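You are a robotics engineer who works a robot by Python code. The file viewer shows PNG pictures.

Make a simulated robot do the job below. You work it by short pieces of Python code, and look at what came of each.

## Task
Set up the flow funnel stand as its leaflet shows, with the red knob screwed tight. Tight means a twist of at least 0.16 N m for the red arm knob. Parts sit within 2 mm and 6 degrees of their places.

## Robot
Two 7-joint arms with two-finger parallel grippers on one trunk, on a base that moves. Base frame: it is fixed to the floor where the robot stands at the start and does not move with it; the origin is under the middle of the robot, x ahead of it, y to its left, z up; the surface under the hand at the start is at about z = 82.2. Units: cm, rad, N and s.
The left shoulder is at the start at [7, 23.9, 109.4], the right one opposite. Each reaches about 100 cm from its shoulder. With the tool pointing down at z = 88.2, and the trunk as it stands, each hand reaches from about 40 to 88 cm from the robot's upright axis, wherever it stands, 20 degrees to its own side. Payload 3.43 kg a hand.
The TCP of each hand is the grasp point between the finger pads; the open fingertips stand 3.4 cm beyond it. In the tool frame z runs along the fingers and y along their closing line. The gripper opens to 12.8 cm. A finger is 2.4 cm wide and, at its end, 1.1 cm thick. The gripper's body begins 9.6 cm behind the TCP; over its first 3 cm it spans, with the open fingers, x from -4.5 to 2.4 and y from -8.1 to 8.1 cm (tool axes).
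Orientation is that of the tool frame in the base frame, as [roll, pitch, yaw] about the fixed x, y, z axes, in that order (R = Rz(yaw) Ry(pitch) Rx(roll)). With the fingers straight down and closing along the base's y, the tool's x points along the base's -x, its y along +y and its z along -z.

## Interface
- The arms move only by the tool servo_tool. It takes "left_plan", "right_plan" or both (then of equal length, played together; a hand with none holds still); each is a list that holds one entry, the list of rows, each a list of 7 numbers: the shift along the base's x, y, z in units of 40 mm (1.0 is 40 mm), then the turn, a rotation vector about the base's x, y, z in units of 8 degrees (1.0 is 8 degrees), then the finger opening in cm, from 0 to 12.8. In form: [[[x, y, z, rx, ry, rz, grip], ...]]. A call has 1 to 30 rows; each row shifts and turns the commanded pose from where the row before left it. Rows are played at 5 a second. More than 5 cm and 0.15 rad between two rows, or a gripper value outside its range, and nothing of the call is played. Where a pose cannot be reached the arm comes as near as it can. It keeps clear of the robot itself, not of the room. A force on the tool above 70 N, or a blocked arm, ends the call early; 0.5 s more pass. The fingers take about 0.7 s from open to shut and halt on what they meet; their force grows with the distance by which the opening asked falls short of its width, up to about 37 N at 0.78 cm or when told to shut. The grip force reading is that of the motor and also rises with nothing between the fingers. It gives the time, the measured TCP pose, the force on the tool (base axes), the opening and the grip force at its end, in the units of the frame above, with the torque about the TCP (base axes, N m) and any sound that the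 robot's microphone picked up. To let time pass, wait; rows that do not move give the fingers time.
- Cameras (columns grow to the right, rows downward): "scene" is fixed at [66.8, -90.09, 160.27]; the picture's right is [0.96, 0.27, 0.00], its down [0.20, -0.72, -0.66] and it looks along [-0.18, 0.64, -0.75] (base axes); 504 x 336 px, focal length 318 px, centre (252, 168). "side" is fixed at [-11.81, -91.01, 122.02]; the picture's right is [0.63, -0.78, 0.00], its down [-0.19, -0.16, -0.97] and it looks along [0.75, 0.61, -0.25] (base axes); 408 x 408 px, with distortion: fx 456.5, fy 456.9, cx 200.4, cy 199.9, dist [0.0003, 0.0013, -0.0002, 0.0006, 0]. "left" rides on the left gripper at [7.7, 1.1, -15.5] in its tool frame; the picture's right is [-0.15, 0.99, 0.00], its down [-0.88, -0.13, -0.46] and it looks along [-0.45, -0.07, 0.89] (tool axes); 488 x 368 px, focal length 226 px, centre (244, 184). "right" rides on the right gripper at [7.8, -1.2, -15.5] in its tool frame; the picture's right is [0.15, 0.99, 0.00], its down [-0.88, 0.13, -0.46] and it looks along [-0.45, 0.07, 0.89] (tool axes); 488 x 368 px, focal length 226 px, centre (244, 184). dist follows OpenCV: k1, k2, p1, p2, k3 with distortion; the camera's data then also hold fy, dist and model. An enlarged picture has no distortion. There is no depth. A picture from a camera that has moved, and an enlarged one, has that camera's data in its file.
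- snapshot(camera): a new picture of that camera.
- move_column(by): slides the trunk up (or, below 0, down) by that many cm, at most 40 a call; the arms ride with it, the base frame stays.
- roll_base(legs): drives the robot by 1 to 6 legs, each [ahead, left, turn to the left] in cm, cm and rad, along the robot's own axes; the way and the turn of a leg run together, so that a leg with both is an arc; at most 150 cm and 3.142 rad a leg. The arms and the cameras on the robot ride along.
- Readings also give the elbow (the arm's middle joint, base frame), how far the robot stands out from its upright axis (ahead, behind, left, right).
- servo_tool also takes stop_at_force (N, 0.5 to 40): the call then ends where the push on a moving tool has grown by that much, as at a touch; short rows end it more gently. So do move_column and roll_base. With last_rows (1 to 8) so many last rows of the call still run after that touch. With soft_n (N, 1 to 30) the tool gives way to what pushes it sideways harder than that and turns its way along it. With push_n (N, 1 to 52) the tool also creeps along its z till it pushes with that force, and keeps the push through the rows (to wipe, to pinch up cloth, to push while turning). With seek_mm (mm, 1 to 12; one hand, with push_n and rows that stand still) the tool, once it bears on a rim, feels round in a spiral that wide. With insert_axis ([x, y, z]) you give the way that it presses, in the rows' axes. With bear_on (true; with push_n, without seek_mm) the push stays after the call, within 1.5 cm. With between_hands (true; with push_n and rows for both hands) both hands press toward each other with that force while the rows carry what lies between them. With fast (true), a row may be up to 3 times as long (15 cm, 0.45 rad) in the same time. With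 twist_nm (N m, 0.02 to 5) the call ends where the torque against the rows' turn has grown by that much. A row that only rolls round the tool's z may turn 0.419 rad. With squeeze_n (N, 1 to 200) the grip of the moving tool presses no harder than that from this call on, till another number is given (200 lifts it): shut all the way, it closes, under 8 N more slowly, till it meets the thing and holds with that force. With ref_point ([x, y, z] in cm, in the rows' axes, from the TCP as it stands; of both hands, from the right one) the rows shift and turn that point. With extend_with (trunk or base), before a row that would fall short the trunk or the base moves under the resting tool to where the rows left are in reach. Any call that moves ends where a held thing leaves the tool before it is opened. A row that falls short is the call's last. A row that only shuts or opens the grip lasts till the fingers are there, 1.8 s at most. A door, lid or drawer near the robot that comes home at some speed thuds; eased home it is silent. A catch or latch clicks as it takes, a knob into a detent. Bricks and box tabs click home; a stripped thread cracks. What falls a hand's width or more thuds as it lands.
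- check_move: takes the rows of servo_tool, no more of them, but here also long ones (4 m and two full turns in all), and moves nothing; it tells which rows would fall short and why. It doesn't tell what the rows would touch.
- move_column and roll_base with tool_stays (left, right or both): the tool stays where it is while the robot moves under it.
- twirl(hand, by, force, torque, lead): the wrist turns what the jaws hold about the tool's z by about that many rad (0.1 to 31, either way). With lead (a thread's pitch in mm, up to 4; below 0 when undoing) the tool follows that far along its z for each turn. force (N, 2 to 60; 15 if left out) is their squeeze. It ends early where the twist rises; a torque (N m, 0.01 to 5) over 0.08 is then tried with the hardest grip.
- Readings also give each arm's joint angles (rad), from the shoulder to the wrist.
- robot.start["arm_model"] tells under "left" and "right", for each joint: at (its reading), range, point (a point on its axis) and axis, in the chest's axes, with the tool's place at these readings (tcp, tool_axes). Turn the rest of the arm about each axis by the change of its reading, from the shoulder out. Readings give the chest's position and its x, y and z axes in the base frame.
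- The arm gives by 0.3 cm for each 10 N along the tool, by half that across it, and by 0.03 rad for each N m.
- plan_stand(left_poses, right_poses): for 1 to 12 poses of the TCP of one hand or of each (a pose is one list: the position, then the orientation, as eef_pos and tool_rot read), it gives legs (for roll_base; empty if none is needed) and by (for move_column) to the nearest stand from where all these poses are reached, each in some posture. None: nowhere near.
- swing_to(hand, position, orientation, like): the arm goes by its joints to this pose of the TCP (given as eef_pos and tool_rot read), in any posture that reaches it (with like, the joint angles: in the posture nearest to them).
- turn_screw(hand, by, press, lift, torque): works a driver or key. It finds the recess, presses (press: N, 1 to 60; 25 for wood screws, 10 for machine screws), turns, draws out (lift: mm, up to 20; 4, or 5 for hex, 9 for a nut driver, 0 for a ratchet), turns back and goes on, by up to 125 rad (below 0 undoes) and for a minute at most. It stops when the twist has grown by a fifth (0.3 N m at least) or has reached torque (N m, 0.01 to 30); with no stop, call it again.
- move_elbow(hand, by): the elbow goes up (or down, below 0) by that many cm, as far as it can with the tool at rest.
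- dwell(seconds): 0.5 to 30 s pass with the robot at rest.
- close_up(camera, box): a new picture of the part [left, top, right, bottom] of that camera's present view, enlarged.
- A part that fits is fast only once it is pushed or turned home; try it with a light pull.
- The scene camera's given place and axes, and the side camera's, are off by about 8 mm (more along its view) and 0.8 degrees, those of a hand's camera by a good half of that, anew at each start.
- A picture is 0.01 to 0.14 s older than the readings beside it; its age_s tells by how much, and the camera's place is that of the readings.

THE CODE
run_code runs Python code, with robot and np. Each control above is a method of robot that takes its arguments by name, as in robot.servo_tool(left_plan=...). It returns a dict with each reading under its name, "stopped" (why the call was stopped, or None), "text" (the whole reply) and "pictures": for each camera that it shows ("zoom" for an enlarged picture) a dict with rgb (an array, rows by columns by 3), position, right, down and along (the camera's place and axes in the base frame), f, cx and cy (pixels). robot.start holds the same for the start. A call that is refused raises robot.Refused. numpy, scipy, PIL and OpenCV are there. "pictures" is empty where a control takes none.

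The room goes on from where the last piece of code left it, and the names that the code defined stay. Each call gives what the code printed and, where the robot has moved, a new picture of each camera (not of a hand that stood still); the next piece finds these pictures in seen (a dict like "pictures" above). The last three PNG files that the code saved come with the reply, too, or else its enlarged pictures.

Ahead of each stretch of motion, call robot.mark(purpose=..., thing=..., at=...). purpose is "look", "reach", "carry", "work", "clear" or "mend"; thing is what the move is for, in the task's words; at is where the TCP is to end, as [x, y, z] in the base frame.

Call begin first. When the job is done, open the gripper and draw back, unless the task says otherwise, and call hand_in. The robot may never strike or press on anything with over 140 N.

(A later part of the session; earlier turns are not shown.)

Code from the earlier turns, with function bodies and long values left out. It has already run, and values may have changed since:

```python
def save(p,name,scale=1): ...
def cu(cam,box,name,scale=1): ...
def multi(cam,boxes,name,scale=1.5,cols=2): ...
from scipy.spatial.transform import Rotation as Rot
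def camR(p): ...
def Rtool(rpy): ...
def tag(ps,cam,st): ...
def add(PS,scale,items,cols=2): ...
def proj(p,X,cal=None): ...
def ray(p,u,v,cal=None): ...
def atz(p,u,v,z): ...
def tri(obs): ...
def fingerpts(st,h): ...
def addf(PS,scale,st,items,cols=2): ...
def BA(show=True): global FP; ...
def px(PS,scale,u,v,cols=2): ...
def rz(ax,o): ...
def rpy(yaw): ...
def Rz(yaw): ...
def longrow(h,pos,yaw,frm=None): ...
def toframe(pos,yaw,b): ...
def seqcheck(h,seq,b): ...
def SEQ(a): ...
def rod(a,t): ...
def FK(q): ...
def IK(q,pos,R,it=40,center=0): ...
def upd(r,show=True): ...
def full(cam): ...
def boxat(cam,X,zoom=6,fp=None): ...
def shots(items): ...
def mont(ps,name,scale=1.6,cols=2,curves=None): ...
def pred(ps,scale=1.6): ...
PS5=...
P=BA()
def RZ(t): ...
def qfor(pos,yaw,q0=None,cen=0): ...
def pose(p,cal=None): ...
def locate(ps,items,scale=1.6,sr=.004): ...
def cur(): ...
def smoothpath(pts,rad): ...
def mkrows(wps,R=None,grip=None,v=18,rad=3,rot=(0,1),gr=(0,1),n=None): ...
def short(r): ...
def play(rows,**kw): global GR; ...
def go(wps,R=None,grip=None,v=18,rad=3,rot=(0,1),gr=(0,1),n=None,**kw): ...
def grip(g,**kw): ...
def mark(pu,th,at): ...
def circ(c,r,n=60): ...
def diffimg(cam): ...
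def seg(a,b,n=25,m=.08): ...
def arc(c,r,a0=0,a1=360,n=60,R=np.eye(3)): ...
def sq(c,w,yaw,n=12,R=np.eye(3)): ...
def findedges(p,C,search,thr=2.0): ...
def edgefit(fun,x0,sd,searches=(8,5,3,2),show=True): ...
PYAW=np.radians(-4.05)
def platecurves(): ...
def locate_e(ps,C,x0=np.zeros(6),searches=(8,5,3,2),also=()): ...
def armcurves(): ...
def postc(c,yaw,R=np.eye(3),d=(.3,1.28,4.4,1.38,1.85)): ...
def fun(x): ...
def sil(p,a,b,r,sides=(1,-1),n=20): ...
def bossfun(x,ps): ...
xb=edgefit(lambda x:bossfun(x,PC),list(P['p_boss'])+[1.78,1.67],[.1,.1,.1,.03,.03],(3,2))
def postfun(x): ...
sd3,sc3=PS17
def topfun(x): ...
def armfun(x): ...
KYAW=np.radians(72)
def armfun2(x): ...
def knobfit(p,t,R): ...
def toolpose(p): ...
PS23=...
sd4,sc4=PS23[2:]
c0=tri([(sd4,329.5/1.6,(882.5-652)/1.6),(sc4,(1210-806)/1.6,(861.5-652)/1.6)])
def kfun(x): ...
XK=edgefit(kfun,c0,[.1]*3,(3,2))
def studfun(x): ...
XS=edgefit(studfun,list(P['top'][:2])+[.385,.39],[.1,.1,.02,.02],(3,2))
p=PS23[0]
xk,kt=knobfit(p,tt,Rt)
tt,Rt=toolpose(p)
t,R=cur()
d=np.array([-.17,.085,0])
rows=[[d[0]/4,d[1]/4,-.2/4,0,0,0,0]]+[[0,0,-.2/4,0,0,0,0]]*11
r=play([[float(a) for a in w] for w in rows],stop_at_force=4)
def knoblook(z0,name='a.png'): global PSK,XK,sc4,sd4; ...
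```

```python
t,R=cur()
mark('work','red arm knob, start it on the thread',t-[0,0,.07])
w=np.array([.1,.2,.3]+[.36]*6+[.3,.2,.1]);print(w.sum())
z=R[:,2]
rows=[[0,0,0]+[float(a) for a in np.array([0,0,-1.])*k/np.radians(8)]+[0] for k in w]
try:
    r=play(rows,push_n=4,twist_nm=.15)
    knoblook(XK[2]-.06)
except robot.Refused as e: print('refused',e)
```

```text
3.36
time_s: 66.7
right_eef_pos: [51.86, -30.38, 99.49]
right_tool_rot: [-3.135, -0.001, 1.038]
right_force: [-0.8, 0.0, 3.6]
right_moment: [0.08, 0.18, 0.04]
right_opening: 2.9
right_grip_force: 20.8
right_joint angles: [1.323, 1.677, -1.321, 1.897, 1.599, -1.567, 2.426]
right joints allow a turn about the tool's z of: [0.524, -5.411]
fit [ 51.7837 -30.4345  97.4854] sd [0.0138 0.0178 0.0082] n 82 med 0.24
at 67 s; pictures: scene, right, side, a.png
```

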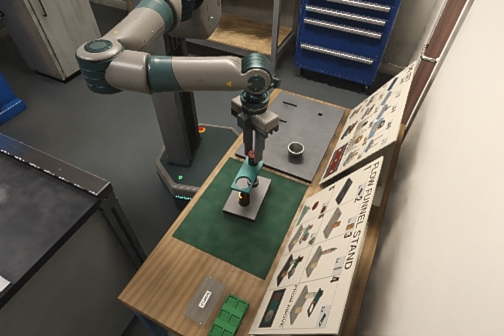

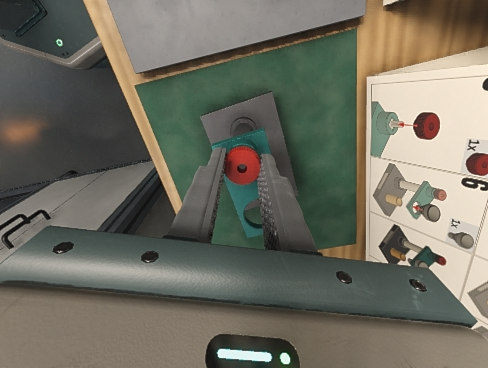

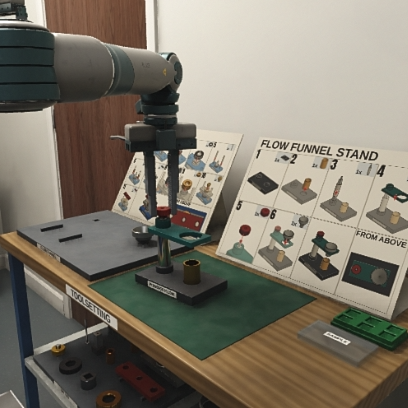

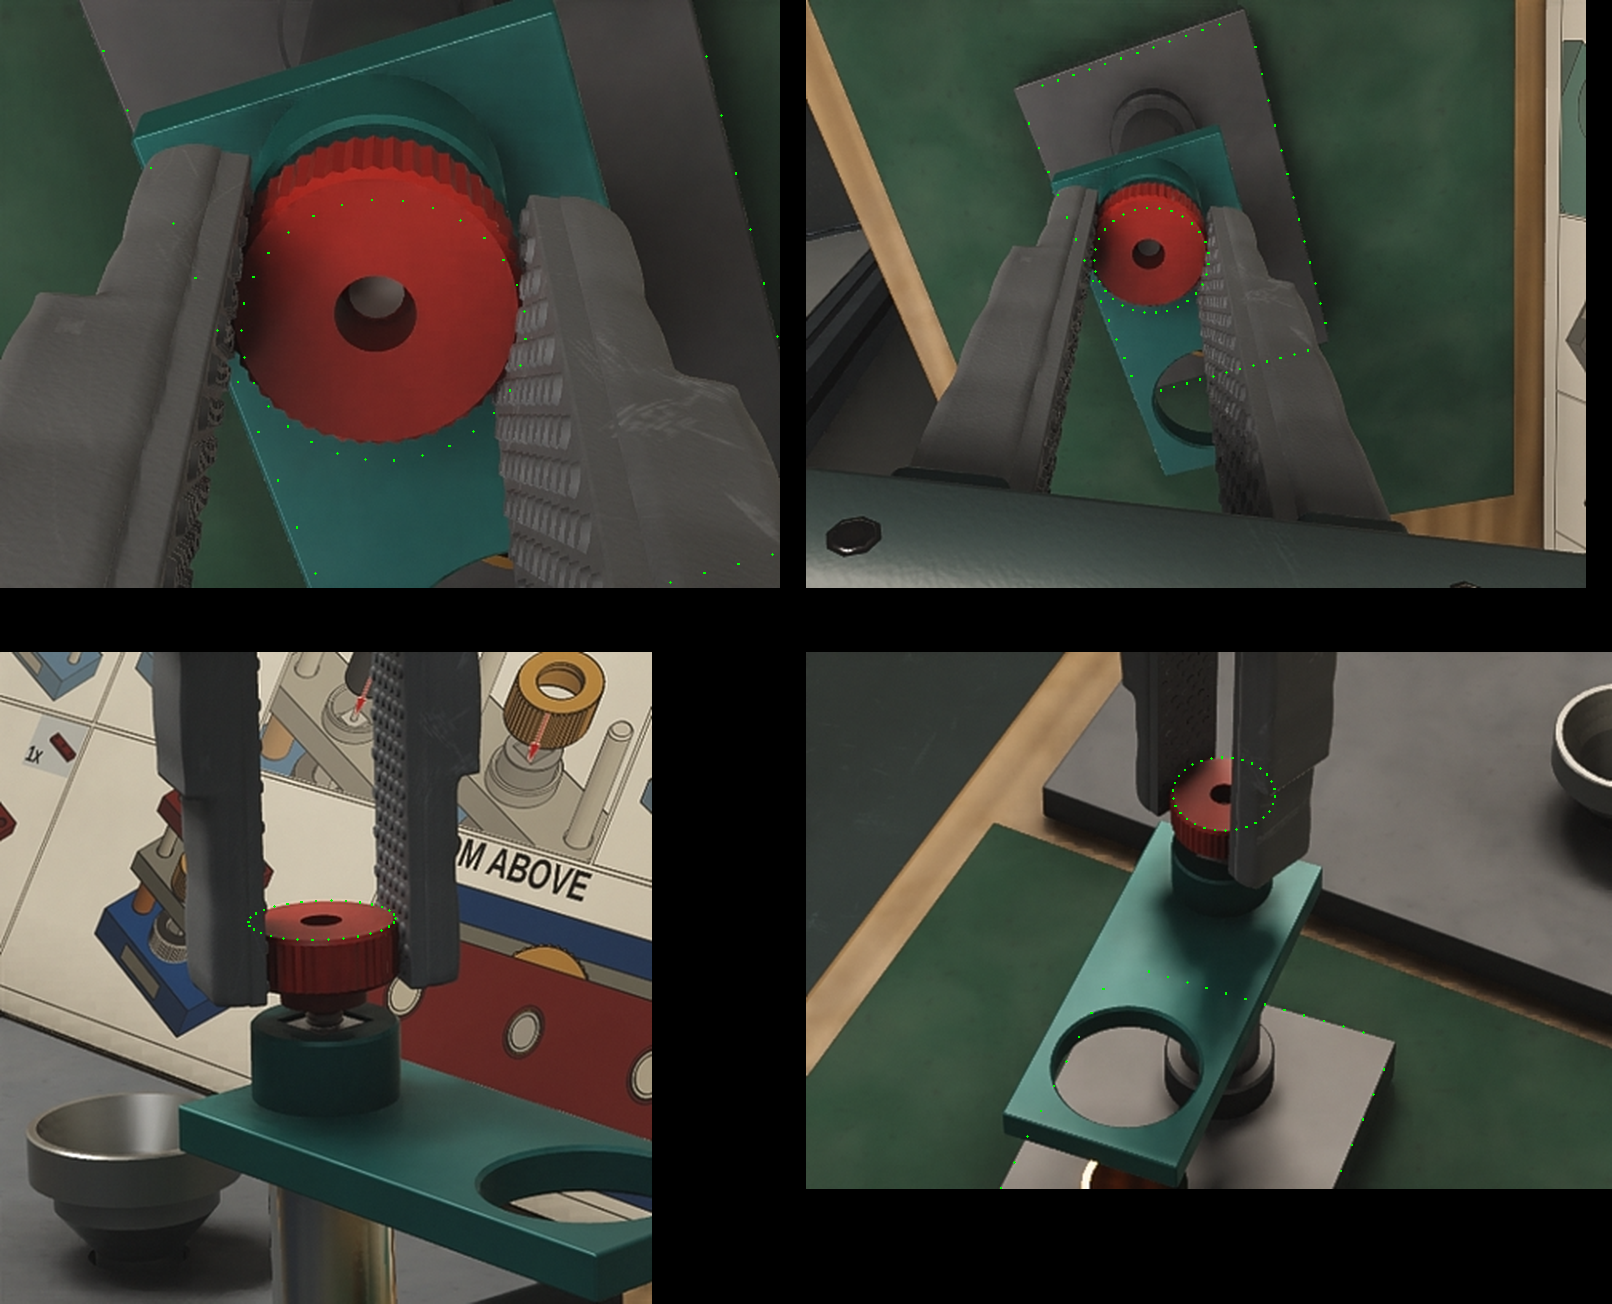

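```python
t,R=cur()
mark('work','red arm knob, screw it tight',t-[0,0,.58])
r=robot.twirl(hand='right',by=31,force=15,torque=.25,lead=1.25);upd(r,False);short(r)
GR=r['right_opening']
knoblook(XK[2]+cur()[0][2]-t[2])
```

```text
time_s: 127.0
right_eef_pos: [51.88, -30.48, 99.29]
right_tool_rot: [-3.136, -0.002, 1.672]
right_force: [0.0, 0.0, -0.3]
right_mean force: [-0.08, -0.46, 0.7]
right_moment: [-0.02, 0.01, -0.02]
right_opening: 4.52
right_grip_force: 0.1
right_joint angles: [0.401, 1.789, -0.588, 1.897, 1.71, -1.344, 1.775]
fingers rolled: 21.66
strokes: 9
stopped: the twist at the wrist rose to the torque asked for
fit [ 51.8377 -30.5786  96.9677] sd [0.0188 0.0459 0.0502] n 71 med 0.41
at 127 s; pictures: scene, right, side, a.png
```

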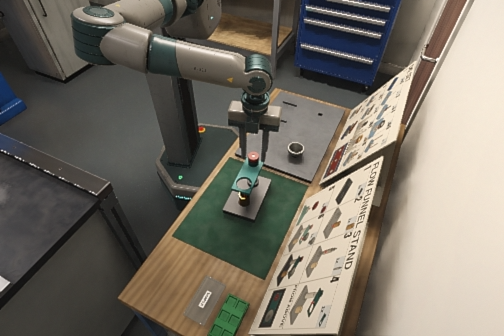

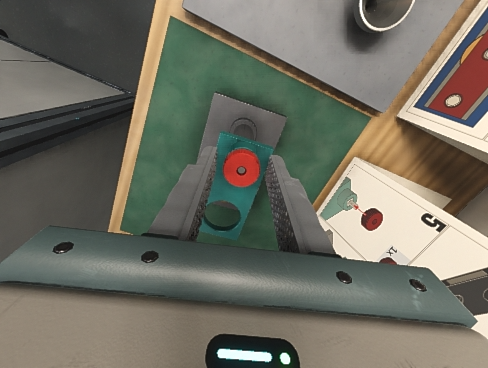

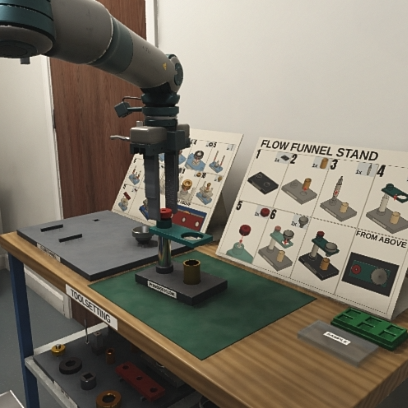

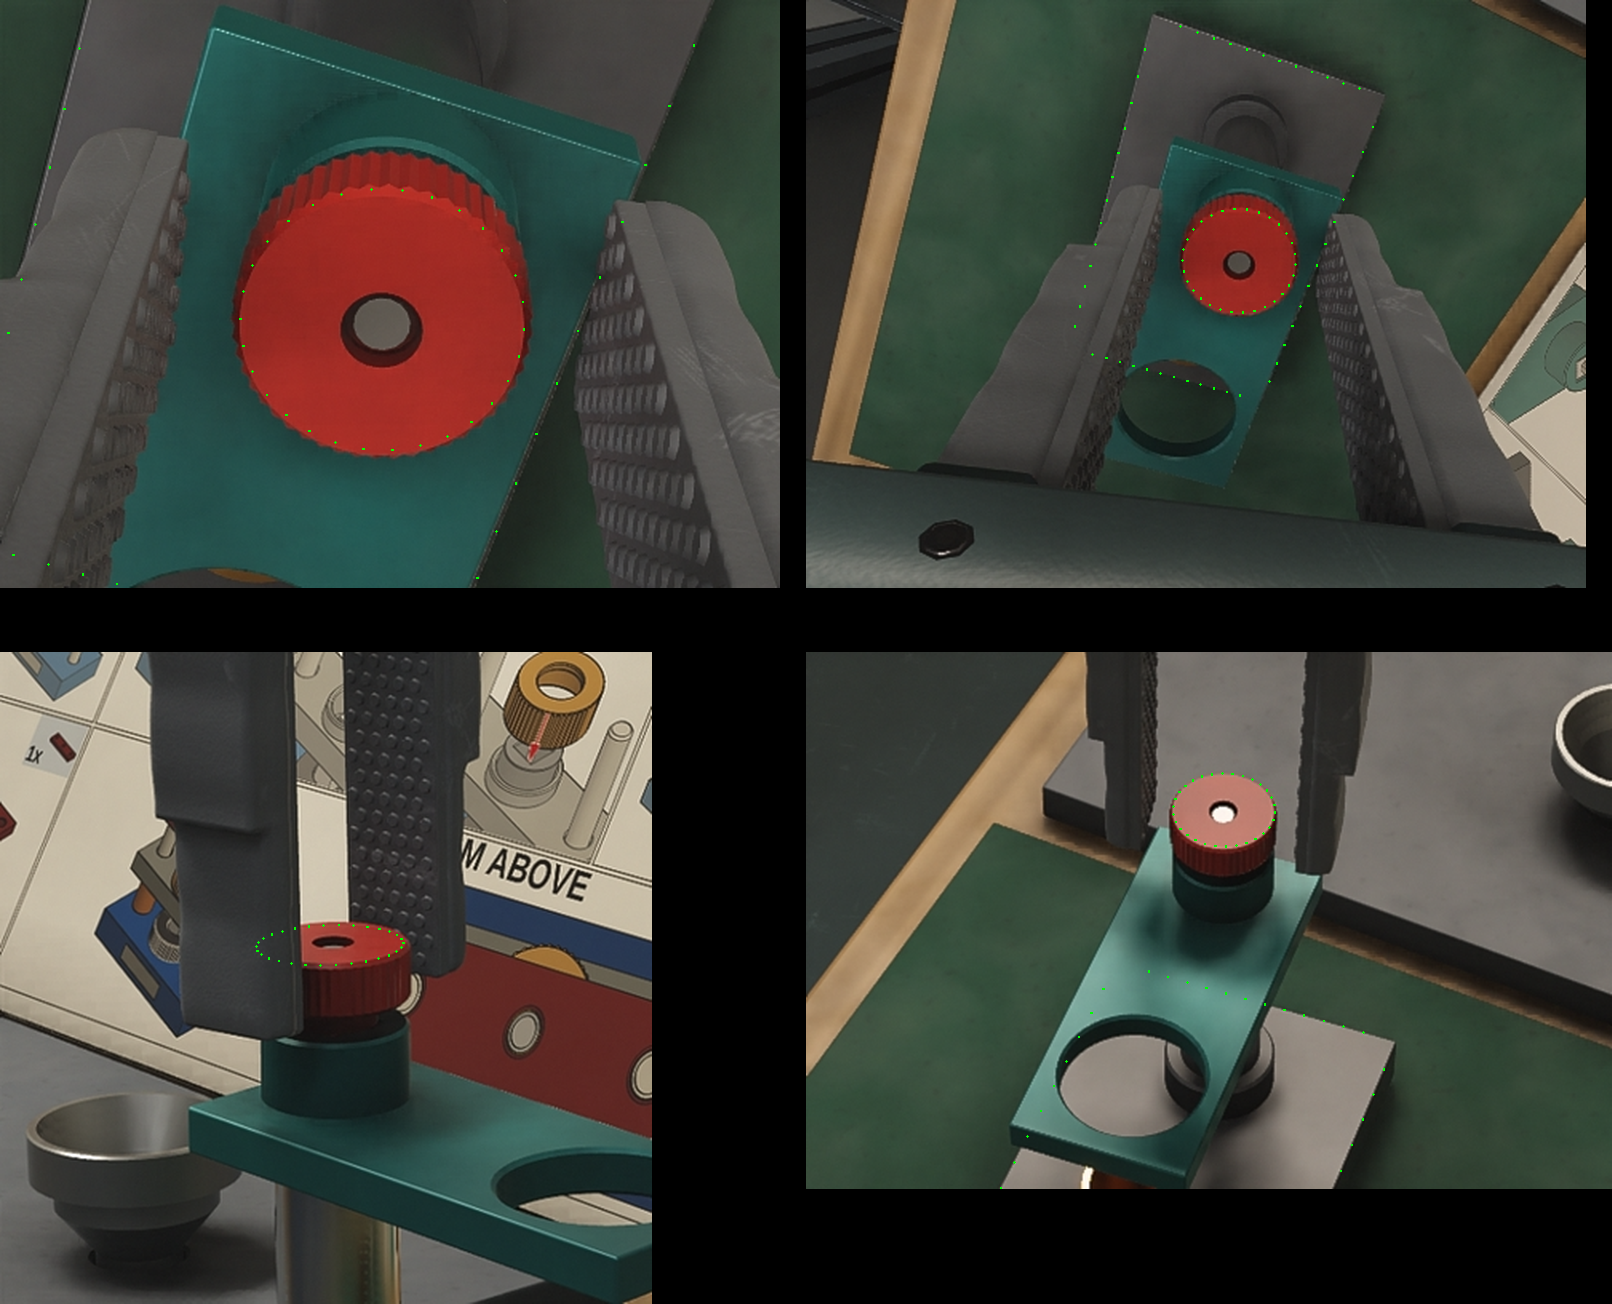

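```python
FYAW=np.radians(-104)
GF=np.array([P['fun'][0],P['fun'][1],89.45])
h=GF+[-.05,.12,3.3]
mark('reach','funnel of the flow funnel stand',h)
t,R=cur()
rows=mkrows([[t[0],t[1],103.5],[h[0],h[1],100],h],Rz(FYAW),7.2,v=15,rad=[2,3.5],rot=(.2,.9),gr=(.15,.7))
c=robot.check_move(right_plan=[rows])['text'];print(c)
if c.startswith('every'):
    r=play(rows)
    t,R=cur()
    PS24=shots([('right',P['fun'],3.5),('side',P['fun']+[0,0,1],6),('side',P['top']+[0,-2.5,-3.5],5),('scene',P['top']+[0,-1,-5],6)])
    sd4,sc4=PS24[2:]
    XA=edgefit(armfun2,list(P['top']-[0,0,1.55])+[0,0,PYAW],[.2,.2,.2,.02,.02,.03],(5,4,3,2))
    XK=edgefit(kfun,[XA[0],XA[1],97.02],[.05,.05,.1],(3,2))
    mont(PS24,'a.png')
    mont(shots([('side',P['top']+[0,0,-1],6)]),'b.png',3)
```

```text
every row is in reach
time_s: 129.6
right_eef_pos: [61.96, -13.95, 92.73]
right_tool_rot: [-3.14, 0.0, 1.331]
right_force: [0.5, -0.2, 0.4]
right_moment: [0.0, 0.0, -0.01]
right_opening: 7.14
right_grip_force: 0.0
right_joint angles: [0.782, 1.189, -0.723, 1.915, 1.344, -1.749, 2.496]
right joints allow a turn about the tool's z of: [0.524, -5.411]
fit [ 51.8422 -30.6404  95.3158   0.029   -0.0066  -0.0655] sd [0.0081 0.0095 0.0127 0.0017 0.0027 0.0016] n 202 med 0.23
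fit [ 51.8272 -30.6913  97.052 ] sd [0.0136 0.0173 0.0096] n 84 med 0.23
at 130 s; pictures: scene, right, side, a.png, b.png
```

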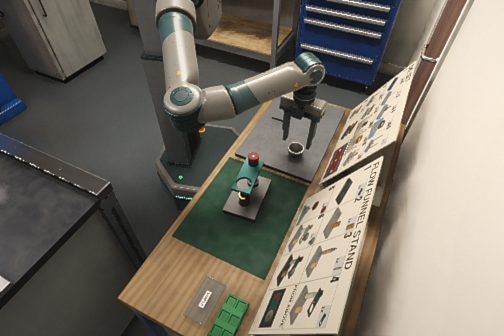

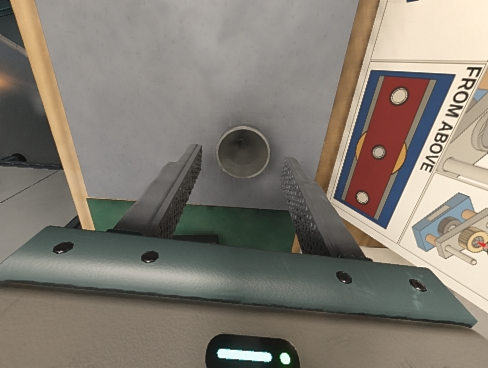

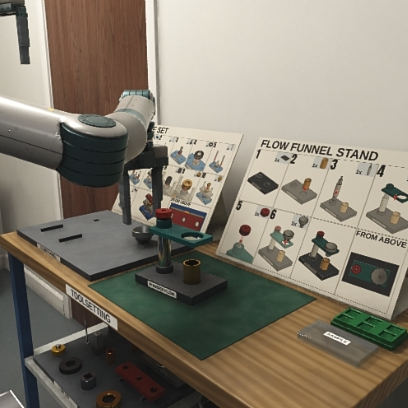

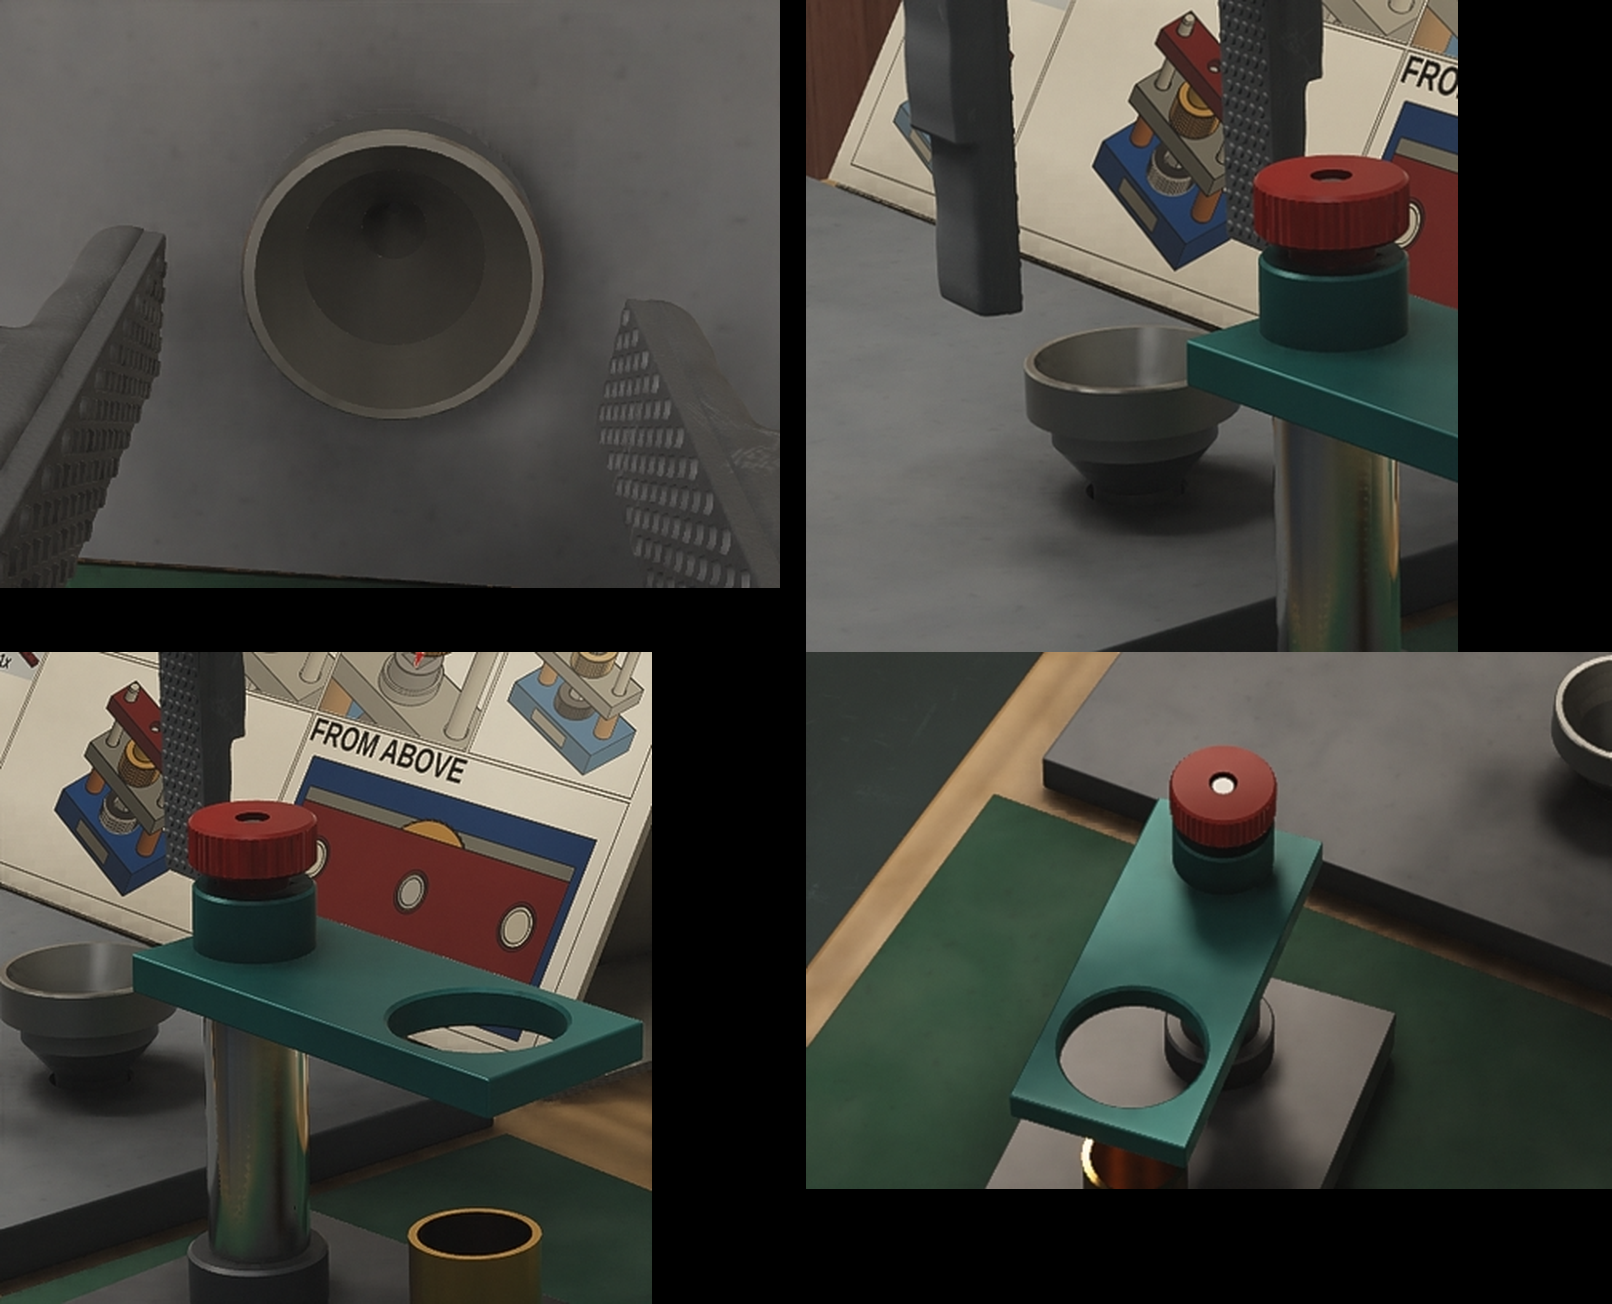

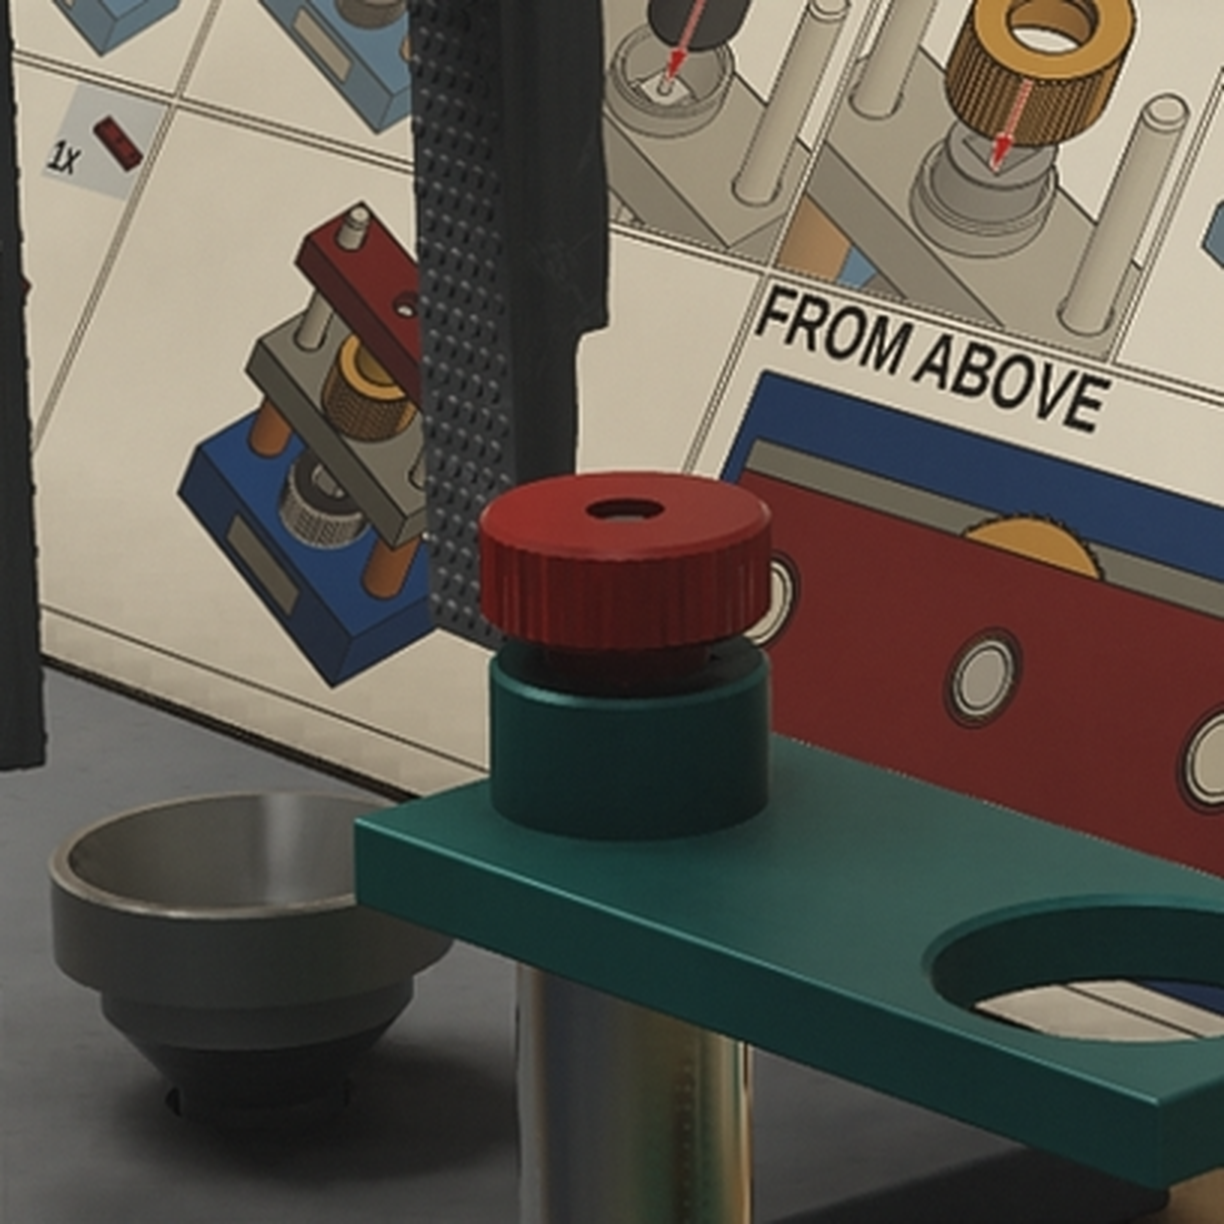

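```python
def standcheck(name='a.png'):
    PQ=shots([('side',P['p_boss']+[0,0,4],6),('scene',P['p_boss']+[0,-3,1],6),('side',P['p_rec']+[0,3,-1],4)])
    cen=(P['p_np']+P['p_fm'])/2
    def pf(x):
        W=lambda X:cen+RZ(x[2])@(X-cen)+[x[0],x[1],0]
        return [(PQ[1],np.concatenate([seg(W(P['p_nm']),W((P['p_np']+P['p_nm'])/2)),seg(W(P['p_fp']),W(P['p_fm'])),seg(W(P['p_fm']),W(P['p_nm']))])),
                (PQ[0],sil(PQ[0],W(xb[:3]-[0,0,1.3]),W(xb[:3]-[0,0,.1]),1.787))]
    print('plate');xp=edgefit(pf,[0,0,0],[.2,.2,.02],(4,3,2))
    def lf(x,p,z0,z1):
        c,_=pose(p);d=(xb[:3]-c)*[1,1,0];d/=np.linalg.norm(d);s=np.array([d[1],-d[0],0])
        f=lambda z:xb[:3]+s*(x[0]+x[1]*z)+[0,0,z]
        return [(p,sil(p,f(z0),f(z1),x[2],n=60))]
    print('post (shift at foot, lean to the right in the side view)');edgefit(lambda x:lf(x,PQ[0],0,5.5),[0,0,1.29],[.1,.03,.02],(3,2));edgefit(lambda x:lf(x,sd3,0,5.5),[0,0,1.29],[.1,.03,.02],(3,2))
    mont(PQ,name,curves=[c[::2,0] for _,c in pf(xp)]);return PQ
PQ=standcheck()
p=PS24[0]
def funfit(p,c):
    return edgefit(lambda x:[(p,np.concatenate([arc(x[:3],x[3]),arc(x[:3],x[4])]))],list(c)+[2.64,2.44],[.2,.2,.08,.03,.03],(4,3,2))
xf=funfit(p,atz(p,393.5/1.6,282/1.6,87.1));tt,Rt=toolpose(p);print(tt,xf[:3]-tt)
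xf0=funfit(PS5[1],P['fun'])
```

```text
plate
fit [-0.0391 -0.0199 -0.0021] sd [0.0085 0.0134 0.0018] n 97 med 0.23
post (shift at foot, lean to the right in the side view)
fit [0.0641 0.0015 1.2682] sd [0.0095 0.0031 0.004 ] n 120 med 0.26
fit [ 0.0196 -0.014   1.2804] sd [0.0096 0.0033 0.004 ] n 120 med 0.23
fit [ 62.0527 -13.7321  87.0953   2.634    2.4374] sd [0.0049 0.026  0.0723 0.0098 0.0091] n 120 med 0.02
[ 61.99321764 -13.8239748   92.75903616] [ 0.05951592  0.0918459  -5.6637491 ]
fit [ 62.0437 -13.9268  87.0693   2.6439   2.4403] sd [0.0247 0.0087 0.0779 0.0065 0.0062] n 120 med 0.04
at 130 s; pictures: a.png
```

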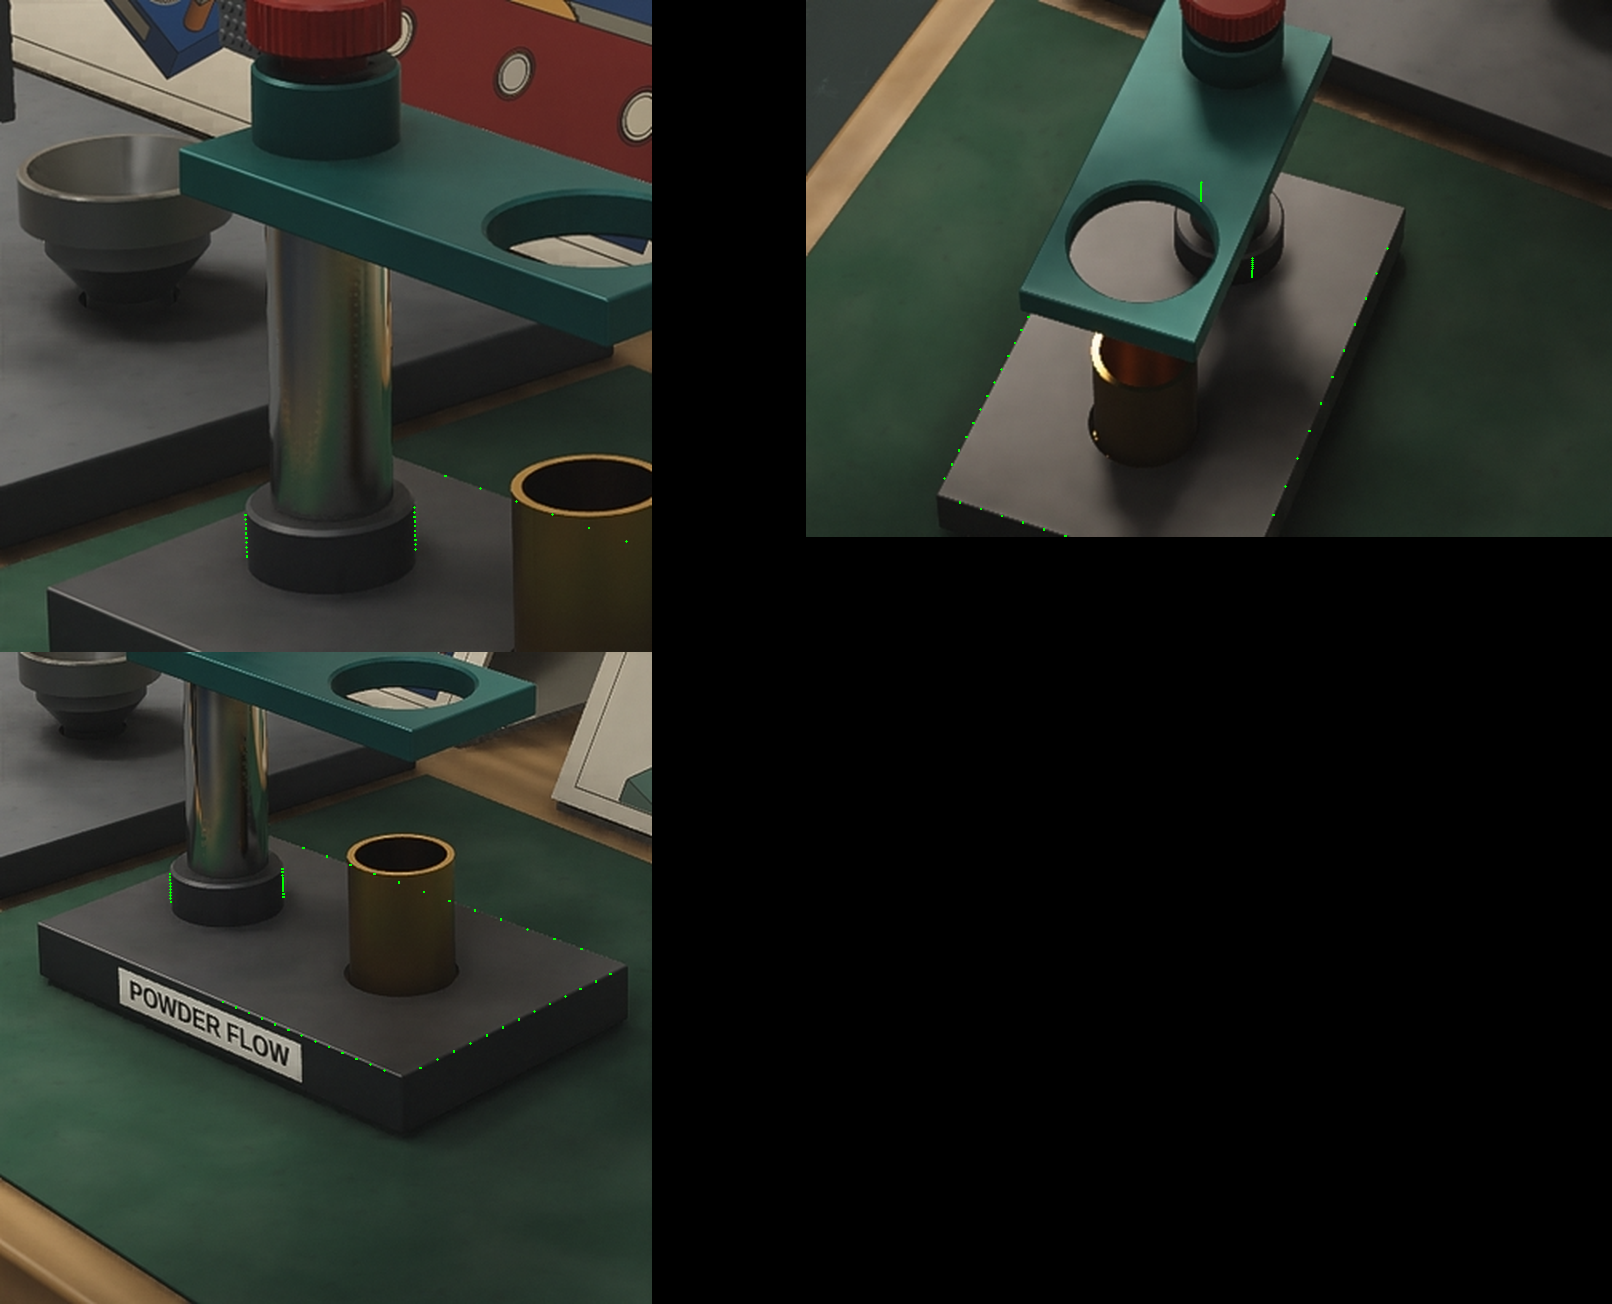

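```python
print('knob height');edgefit(lambda x:[(PS23[2],arc(np.array([51.9491,-30.6022,99.2937-x[0]]),x[1],200,310,25))],[1.7,.97],[.1,.05],(3,2))
g=t+[.06,.09,-3.28]
mark('reach','funnel of the flow funnel stand',g)
r=go([g],Rz(FYAW),7.2,v=6)
t,R=cur()
PS25=shots([('right',P['fun'],3.2),('side',P['fun']+[0,0,1],6)])
p=PS25[0];tt,Rt=toolpose(p)
def funfit2(p,c): return edgefit(lambda x:[(p,np.concatenate([arc(x[:3],2.64),arc(x[:3],2.44)]))],list(c),[.2,.2,.2],(5,3,2))
xf=funfit2(p,tt+Rt@[0,0,2.38]);FT=Rt.T@(xf-tt);print('funnel in tool',FT)
mont(PS25,'a.png',curves=[circ(xf,2.64)])
Rm=Rot.from_rotvec([XA[3],XA[4],0]).as_matrix()@RZ(XA[5]);HOLE=XA[:3]+Rm@[0,-7.7,-1.62];print(HOLE)
h=np.array([HOLE[0],HOLE[1]+.08,100.0])
rows=mkrows([[t[0],t[1],100],[h[0]+7.5,h[1]+4,103],[h[0],h[1],103],h],Rz(FYAW),v=16,rad=[5,4,1.3],rot=(.15,.85))
print(robot.check_move(right_plan=[rows])['text'])
```

```text
knob height
fit [1.6766 0.912 ] sd [0.0159 0.0396] n 25 med 0.12
time_s: 130.8
right_eef_pos: [61.91, -13.64, 89.55]
right_tool_rot: [-3.138, 0.001, 1.324]
right_force: [-0.4, -0.6, 0.7]
right_moment: [0.0, -0.02, 0.01]
right_opening: 7.14
right_grip_force: 0.0
right_joint angles: [0.73, 1.176, -0.74, 1.899, 1.302, -1.689, 2.496]
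right joints allow a turn about the tool's z of: [0.524, -5.411]
fit [ 62.0099 -13.7541  86.9784] sd [0.0038 0.0086 0.0189] n 120 med 0.1
funnel in tool [-0.07523966  0.12781603  2.40250948]
[ 51.34968121 -38.27377848  93.4707822 ]
every row is in reach
at 131 s; pictures: scene, right, side, a.png
```

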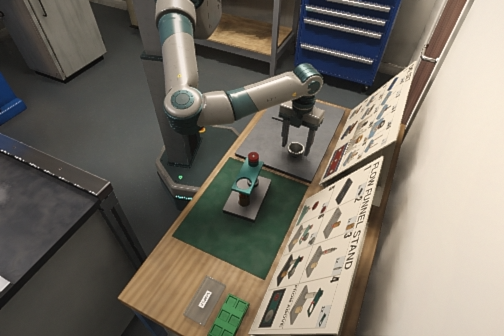

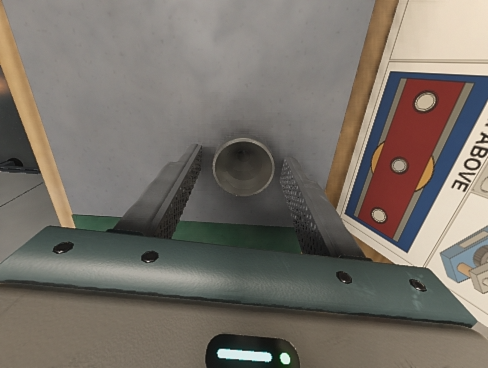

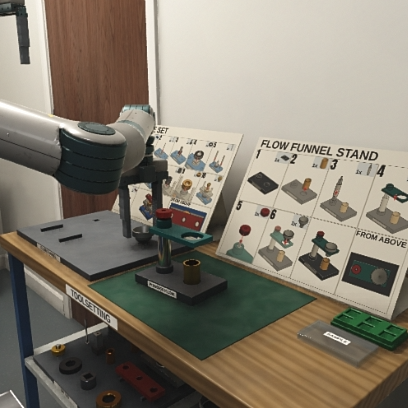

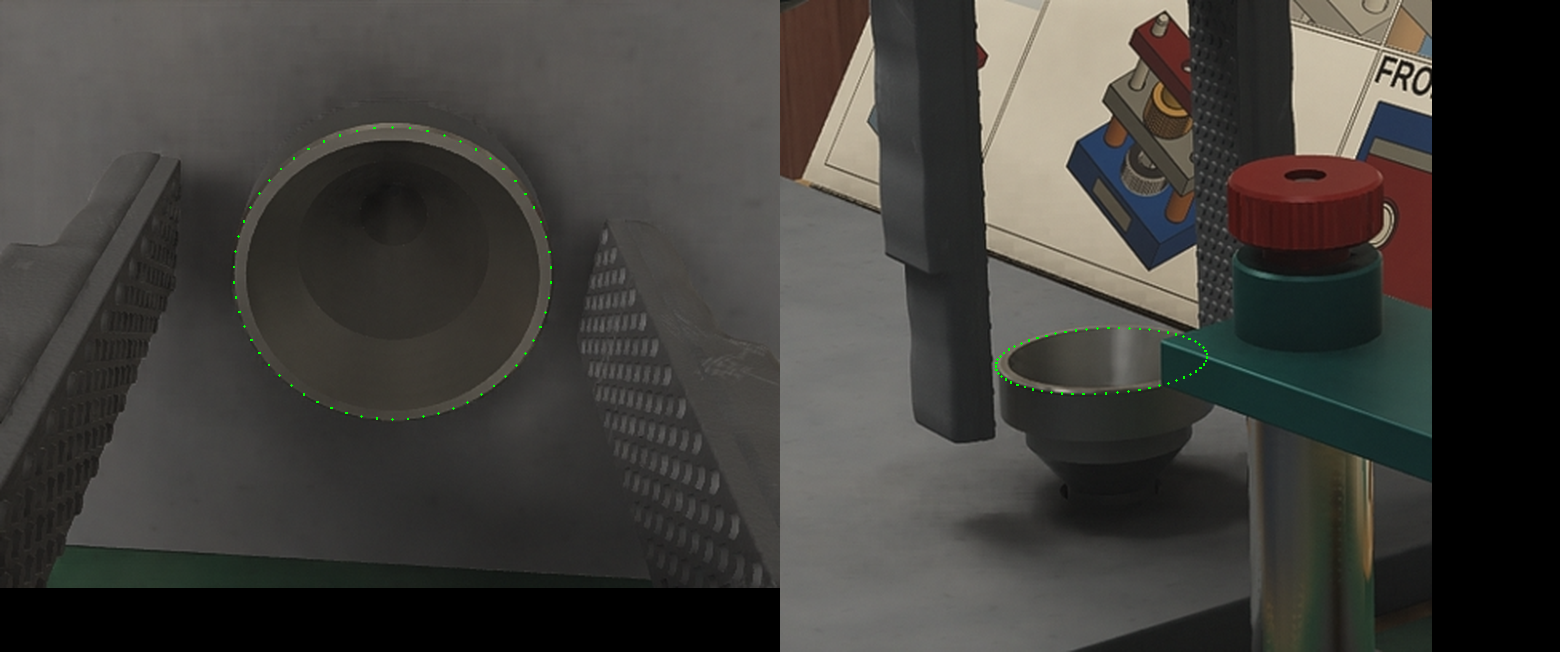

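```python
r=grip(0,squeeze_n=22)
if 5.0<r['right_opening']<5.6:
    t,R=cur()
    h=np.array([HOLE[0]+.02,HOLE[1]+.15,99.6])
    mark('carry','funnel to the ring of the green arm',h)
    rows=mkrows([[t[0],t[1],100],[h[0]+7.5,h[1]+4,103.3],[h[0],h[1],103.3],h],Rz(FYAW),v=13,rad=[5,4,1.3],rot=(.15,.85))
    r=play(rows)
    t,R=cur()
    PS26=shots([('right',t+[0,0,-3],3),('side',HOLE+[0,1,1],6),('scene',HOLE+[0,2,1],6),('side',P['top']+[0,-2.5,-3.5],5)])
    mont(PS26,'a.png')
```

```text
time_s: 131.8
right_eef_pos: [61.9, -13.66, 89.53]
right_tool_rot: [-3.138, 0.001, 1.324]
right_force: [0.7, -1.5, 0.5]
right_mean force: [0.24, 0.03, 0.06]
right_moment: [0.0, -0.01, 0.0]
right_opening: 5.31
right_grip_force: 20.3
right_joint angles: [0.728, 1.176, -0.738, 1.899, 1.3, -1.689, 2.496]
right joints allow a turn about the tool's z of: [0.524, -5.411]
time_s: 135.7
right_eef_pos: [51.38, -38.2, 99.39]
right_tool_rot: [3.137, 0.003, 1.325]
right_force: [-0.3, 0.4, -0.5]
right_moment: [0.02, -0.01, 0.01]
right_opening: 5.31
right_grip_force: 20.8
right_joint angles: [0.71, 1.768, -0.864, 1.712, 1.695, -1.403, 1.906]
right joints allow a turn about the tool's z of: [1.047, -4.887]
at 136 s; pictures: scene, right, side, a.png
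```

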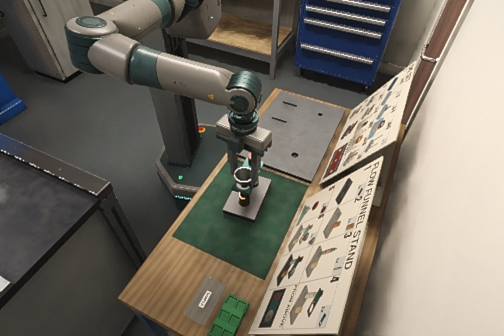

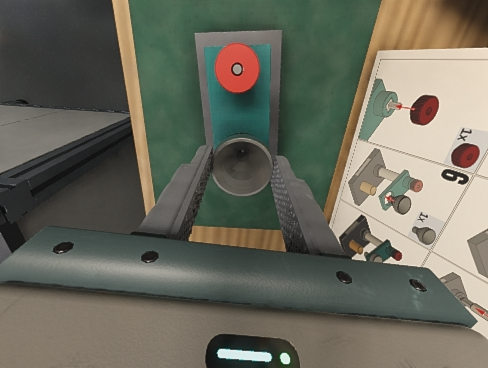

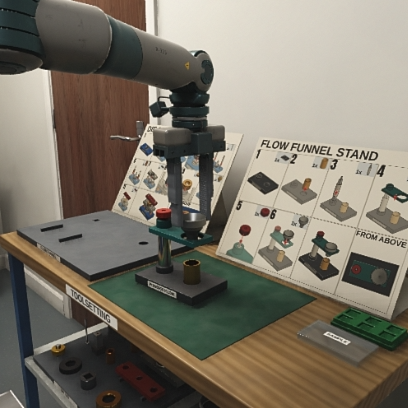

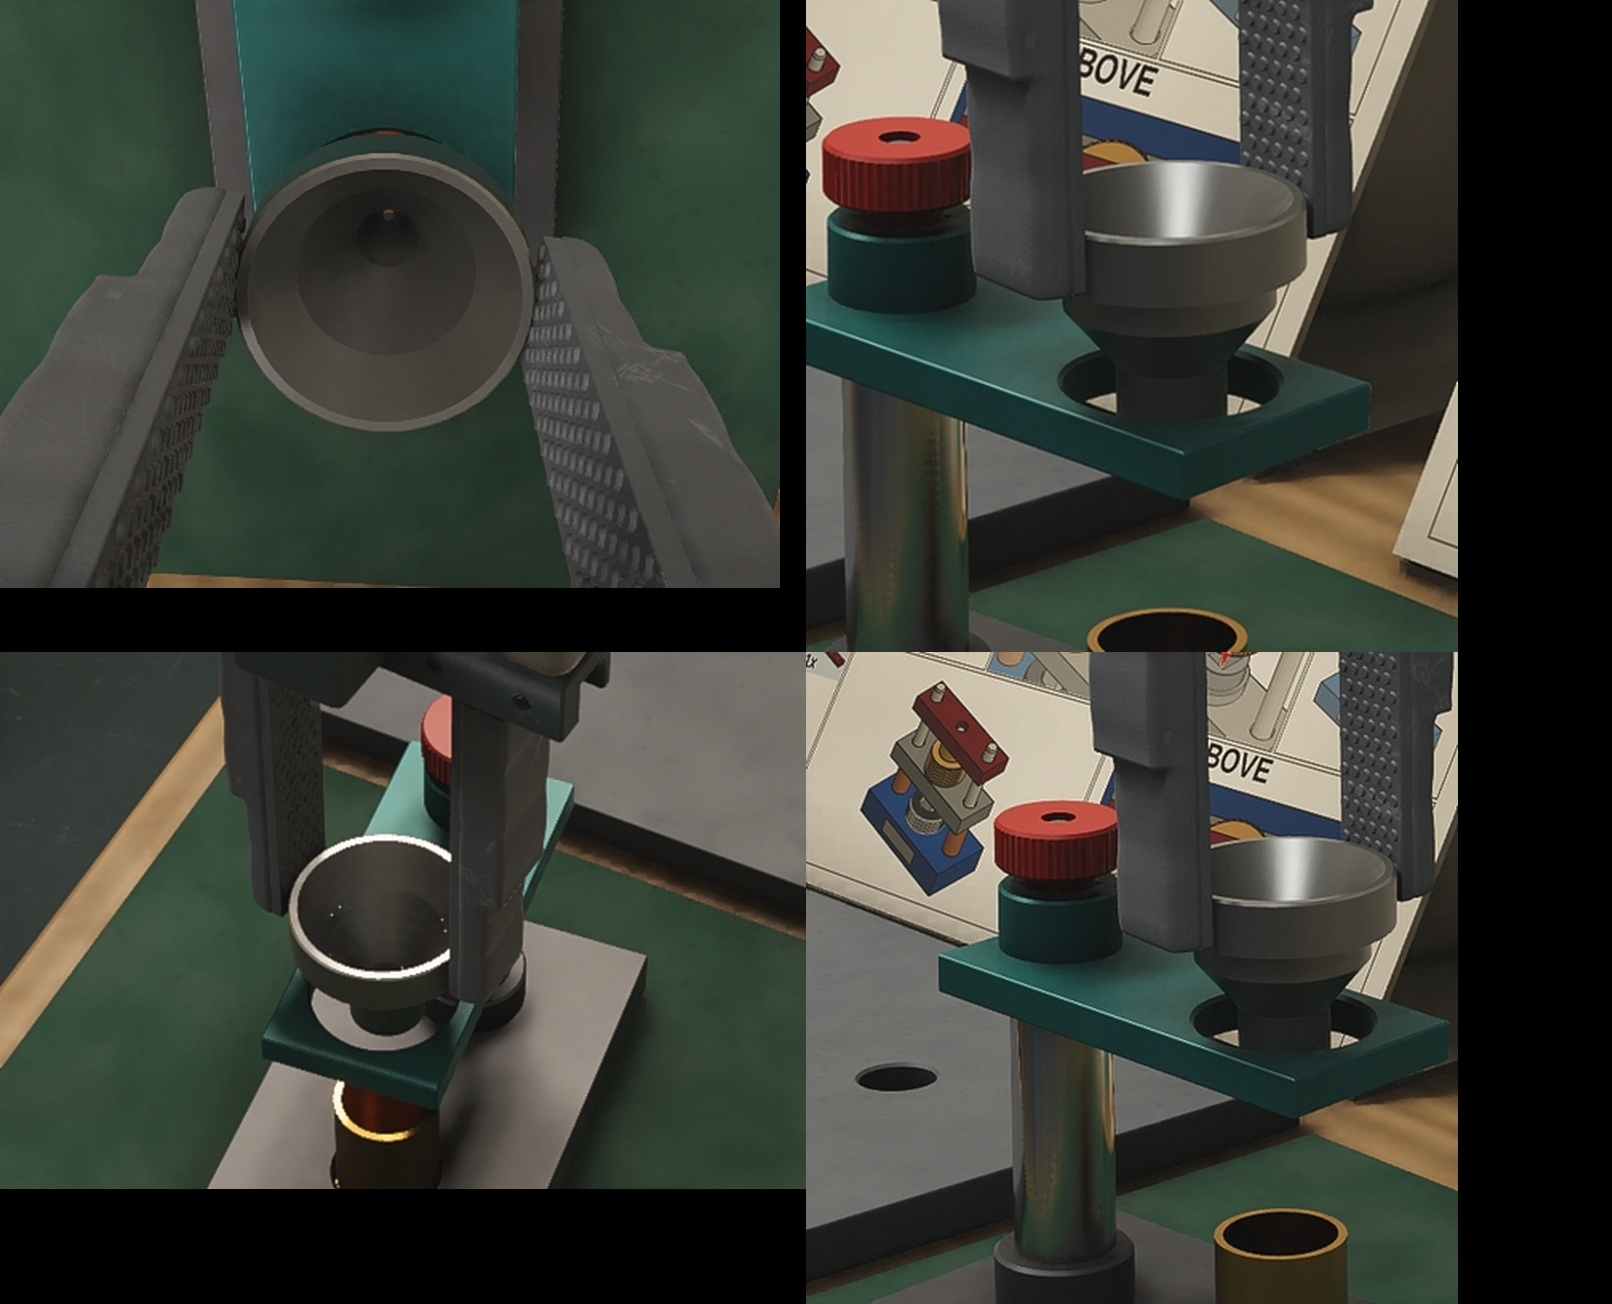

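```python
s5,c5=PS26[1:3]
XH=edgefit(lambda x:[(PS24[2],arc(x[:3],x[3],R=Rm)),(PS24[3],arc(x[:3],x[3],R=Rm))],list(HOLE)+[2.22],[.1,.1,.05,.03],(3,2))
def ffun(x):
    c=x[:3];Rf=Rot.from_rotvec([x[3],x[4],0]).as_matrix();z=Rf[:,2]
    return [(s5,np.concatenate([sil(s5,c-z*3.3,c-z*4.2,x[5],n=14),arc(c,2.66,-40,90,25,Rf),sil(s5,c-z*.1,c-z*1.1,2.70,(1,),12)])),(c5,np.concatenate([arc(c,2.44,60,320,50,Rf),arc(c,2.66,60,320,50,Rf),sil(c5,c-z*4.1,c-z*4.7,x[5],n=6)]))]
XF=edgefit(ffun,[t[0],t[1]-.05,t[2]-2.3,0,0,1.08],[.2,.2,.2,.01,.01,.05],(5,3,2))
print('offset',XH[:3]-XF[:3])
mont([s5,c5],'a.png',1.8,curves=[c[:,0] for _,c in ffun(XF)]+[arc(XH[:3],XH[3],R=Rm)[:,0]])
```

```text
fit [ 51.3346 -38.2648  93.5111   2.2103] sd [0.0095 0.0114 0.0078 0.0062] n 120 med 0.15
fit [ 51.3609 -38.2365  97.1511   0.0032  -0.0096   1.0956] sd [0.0081 0.009  0.0104 0.0027 0.0033 0.0063] n 175 med 0.22
offset [-0.0263304  -0.02826843 -3.64003525]
at 136 s; pictures: a.png
```

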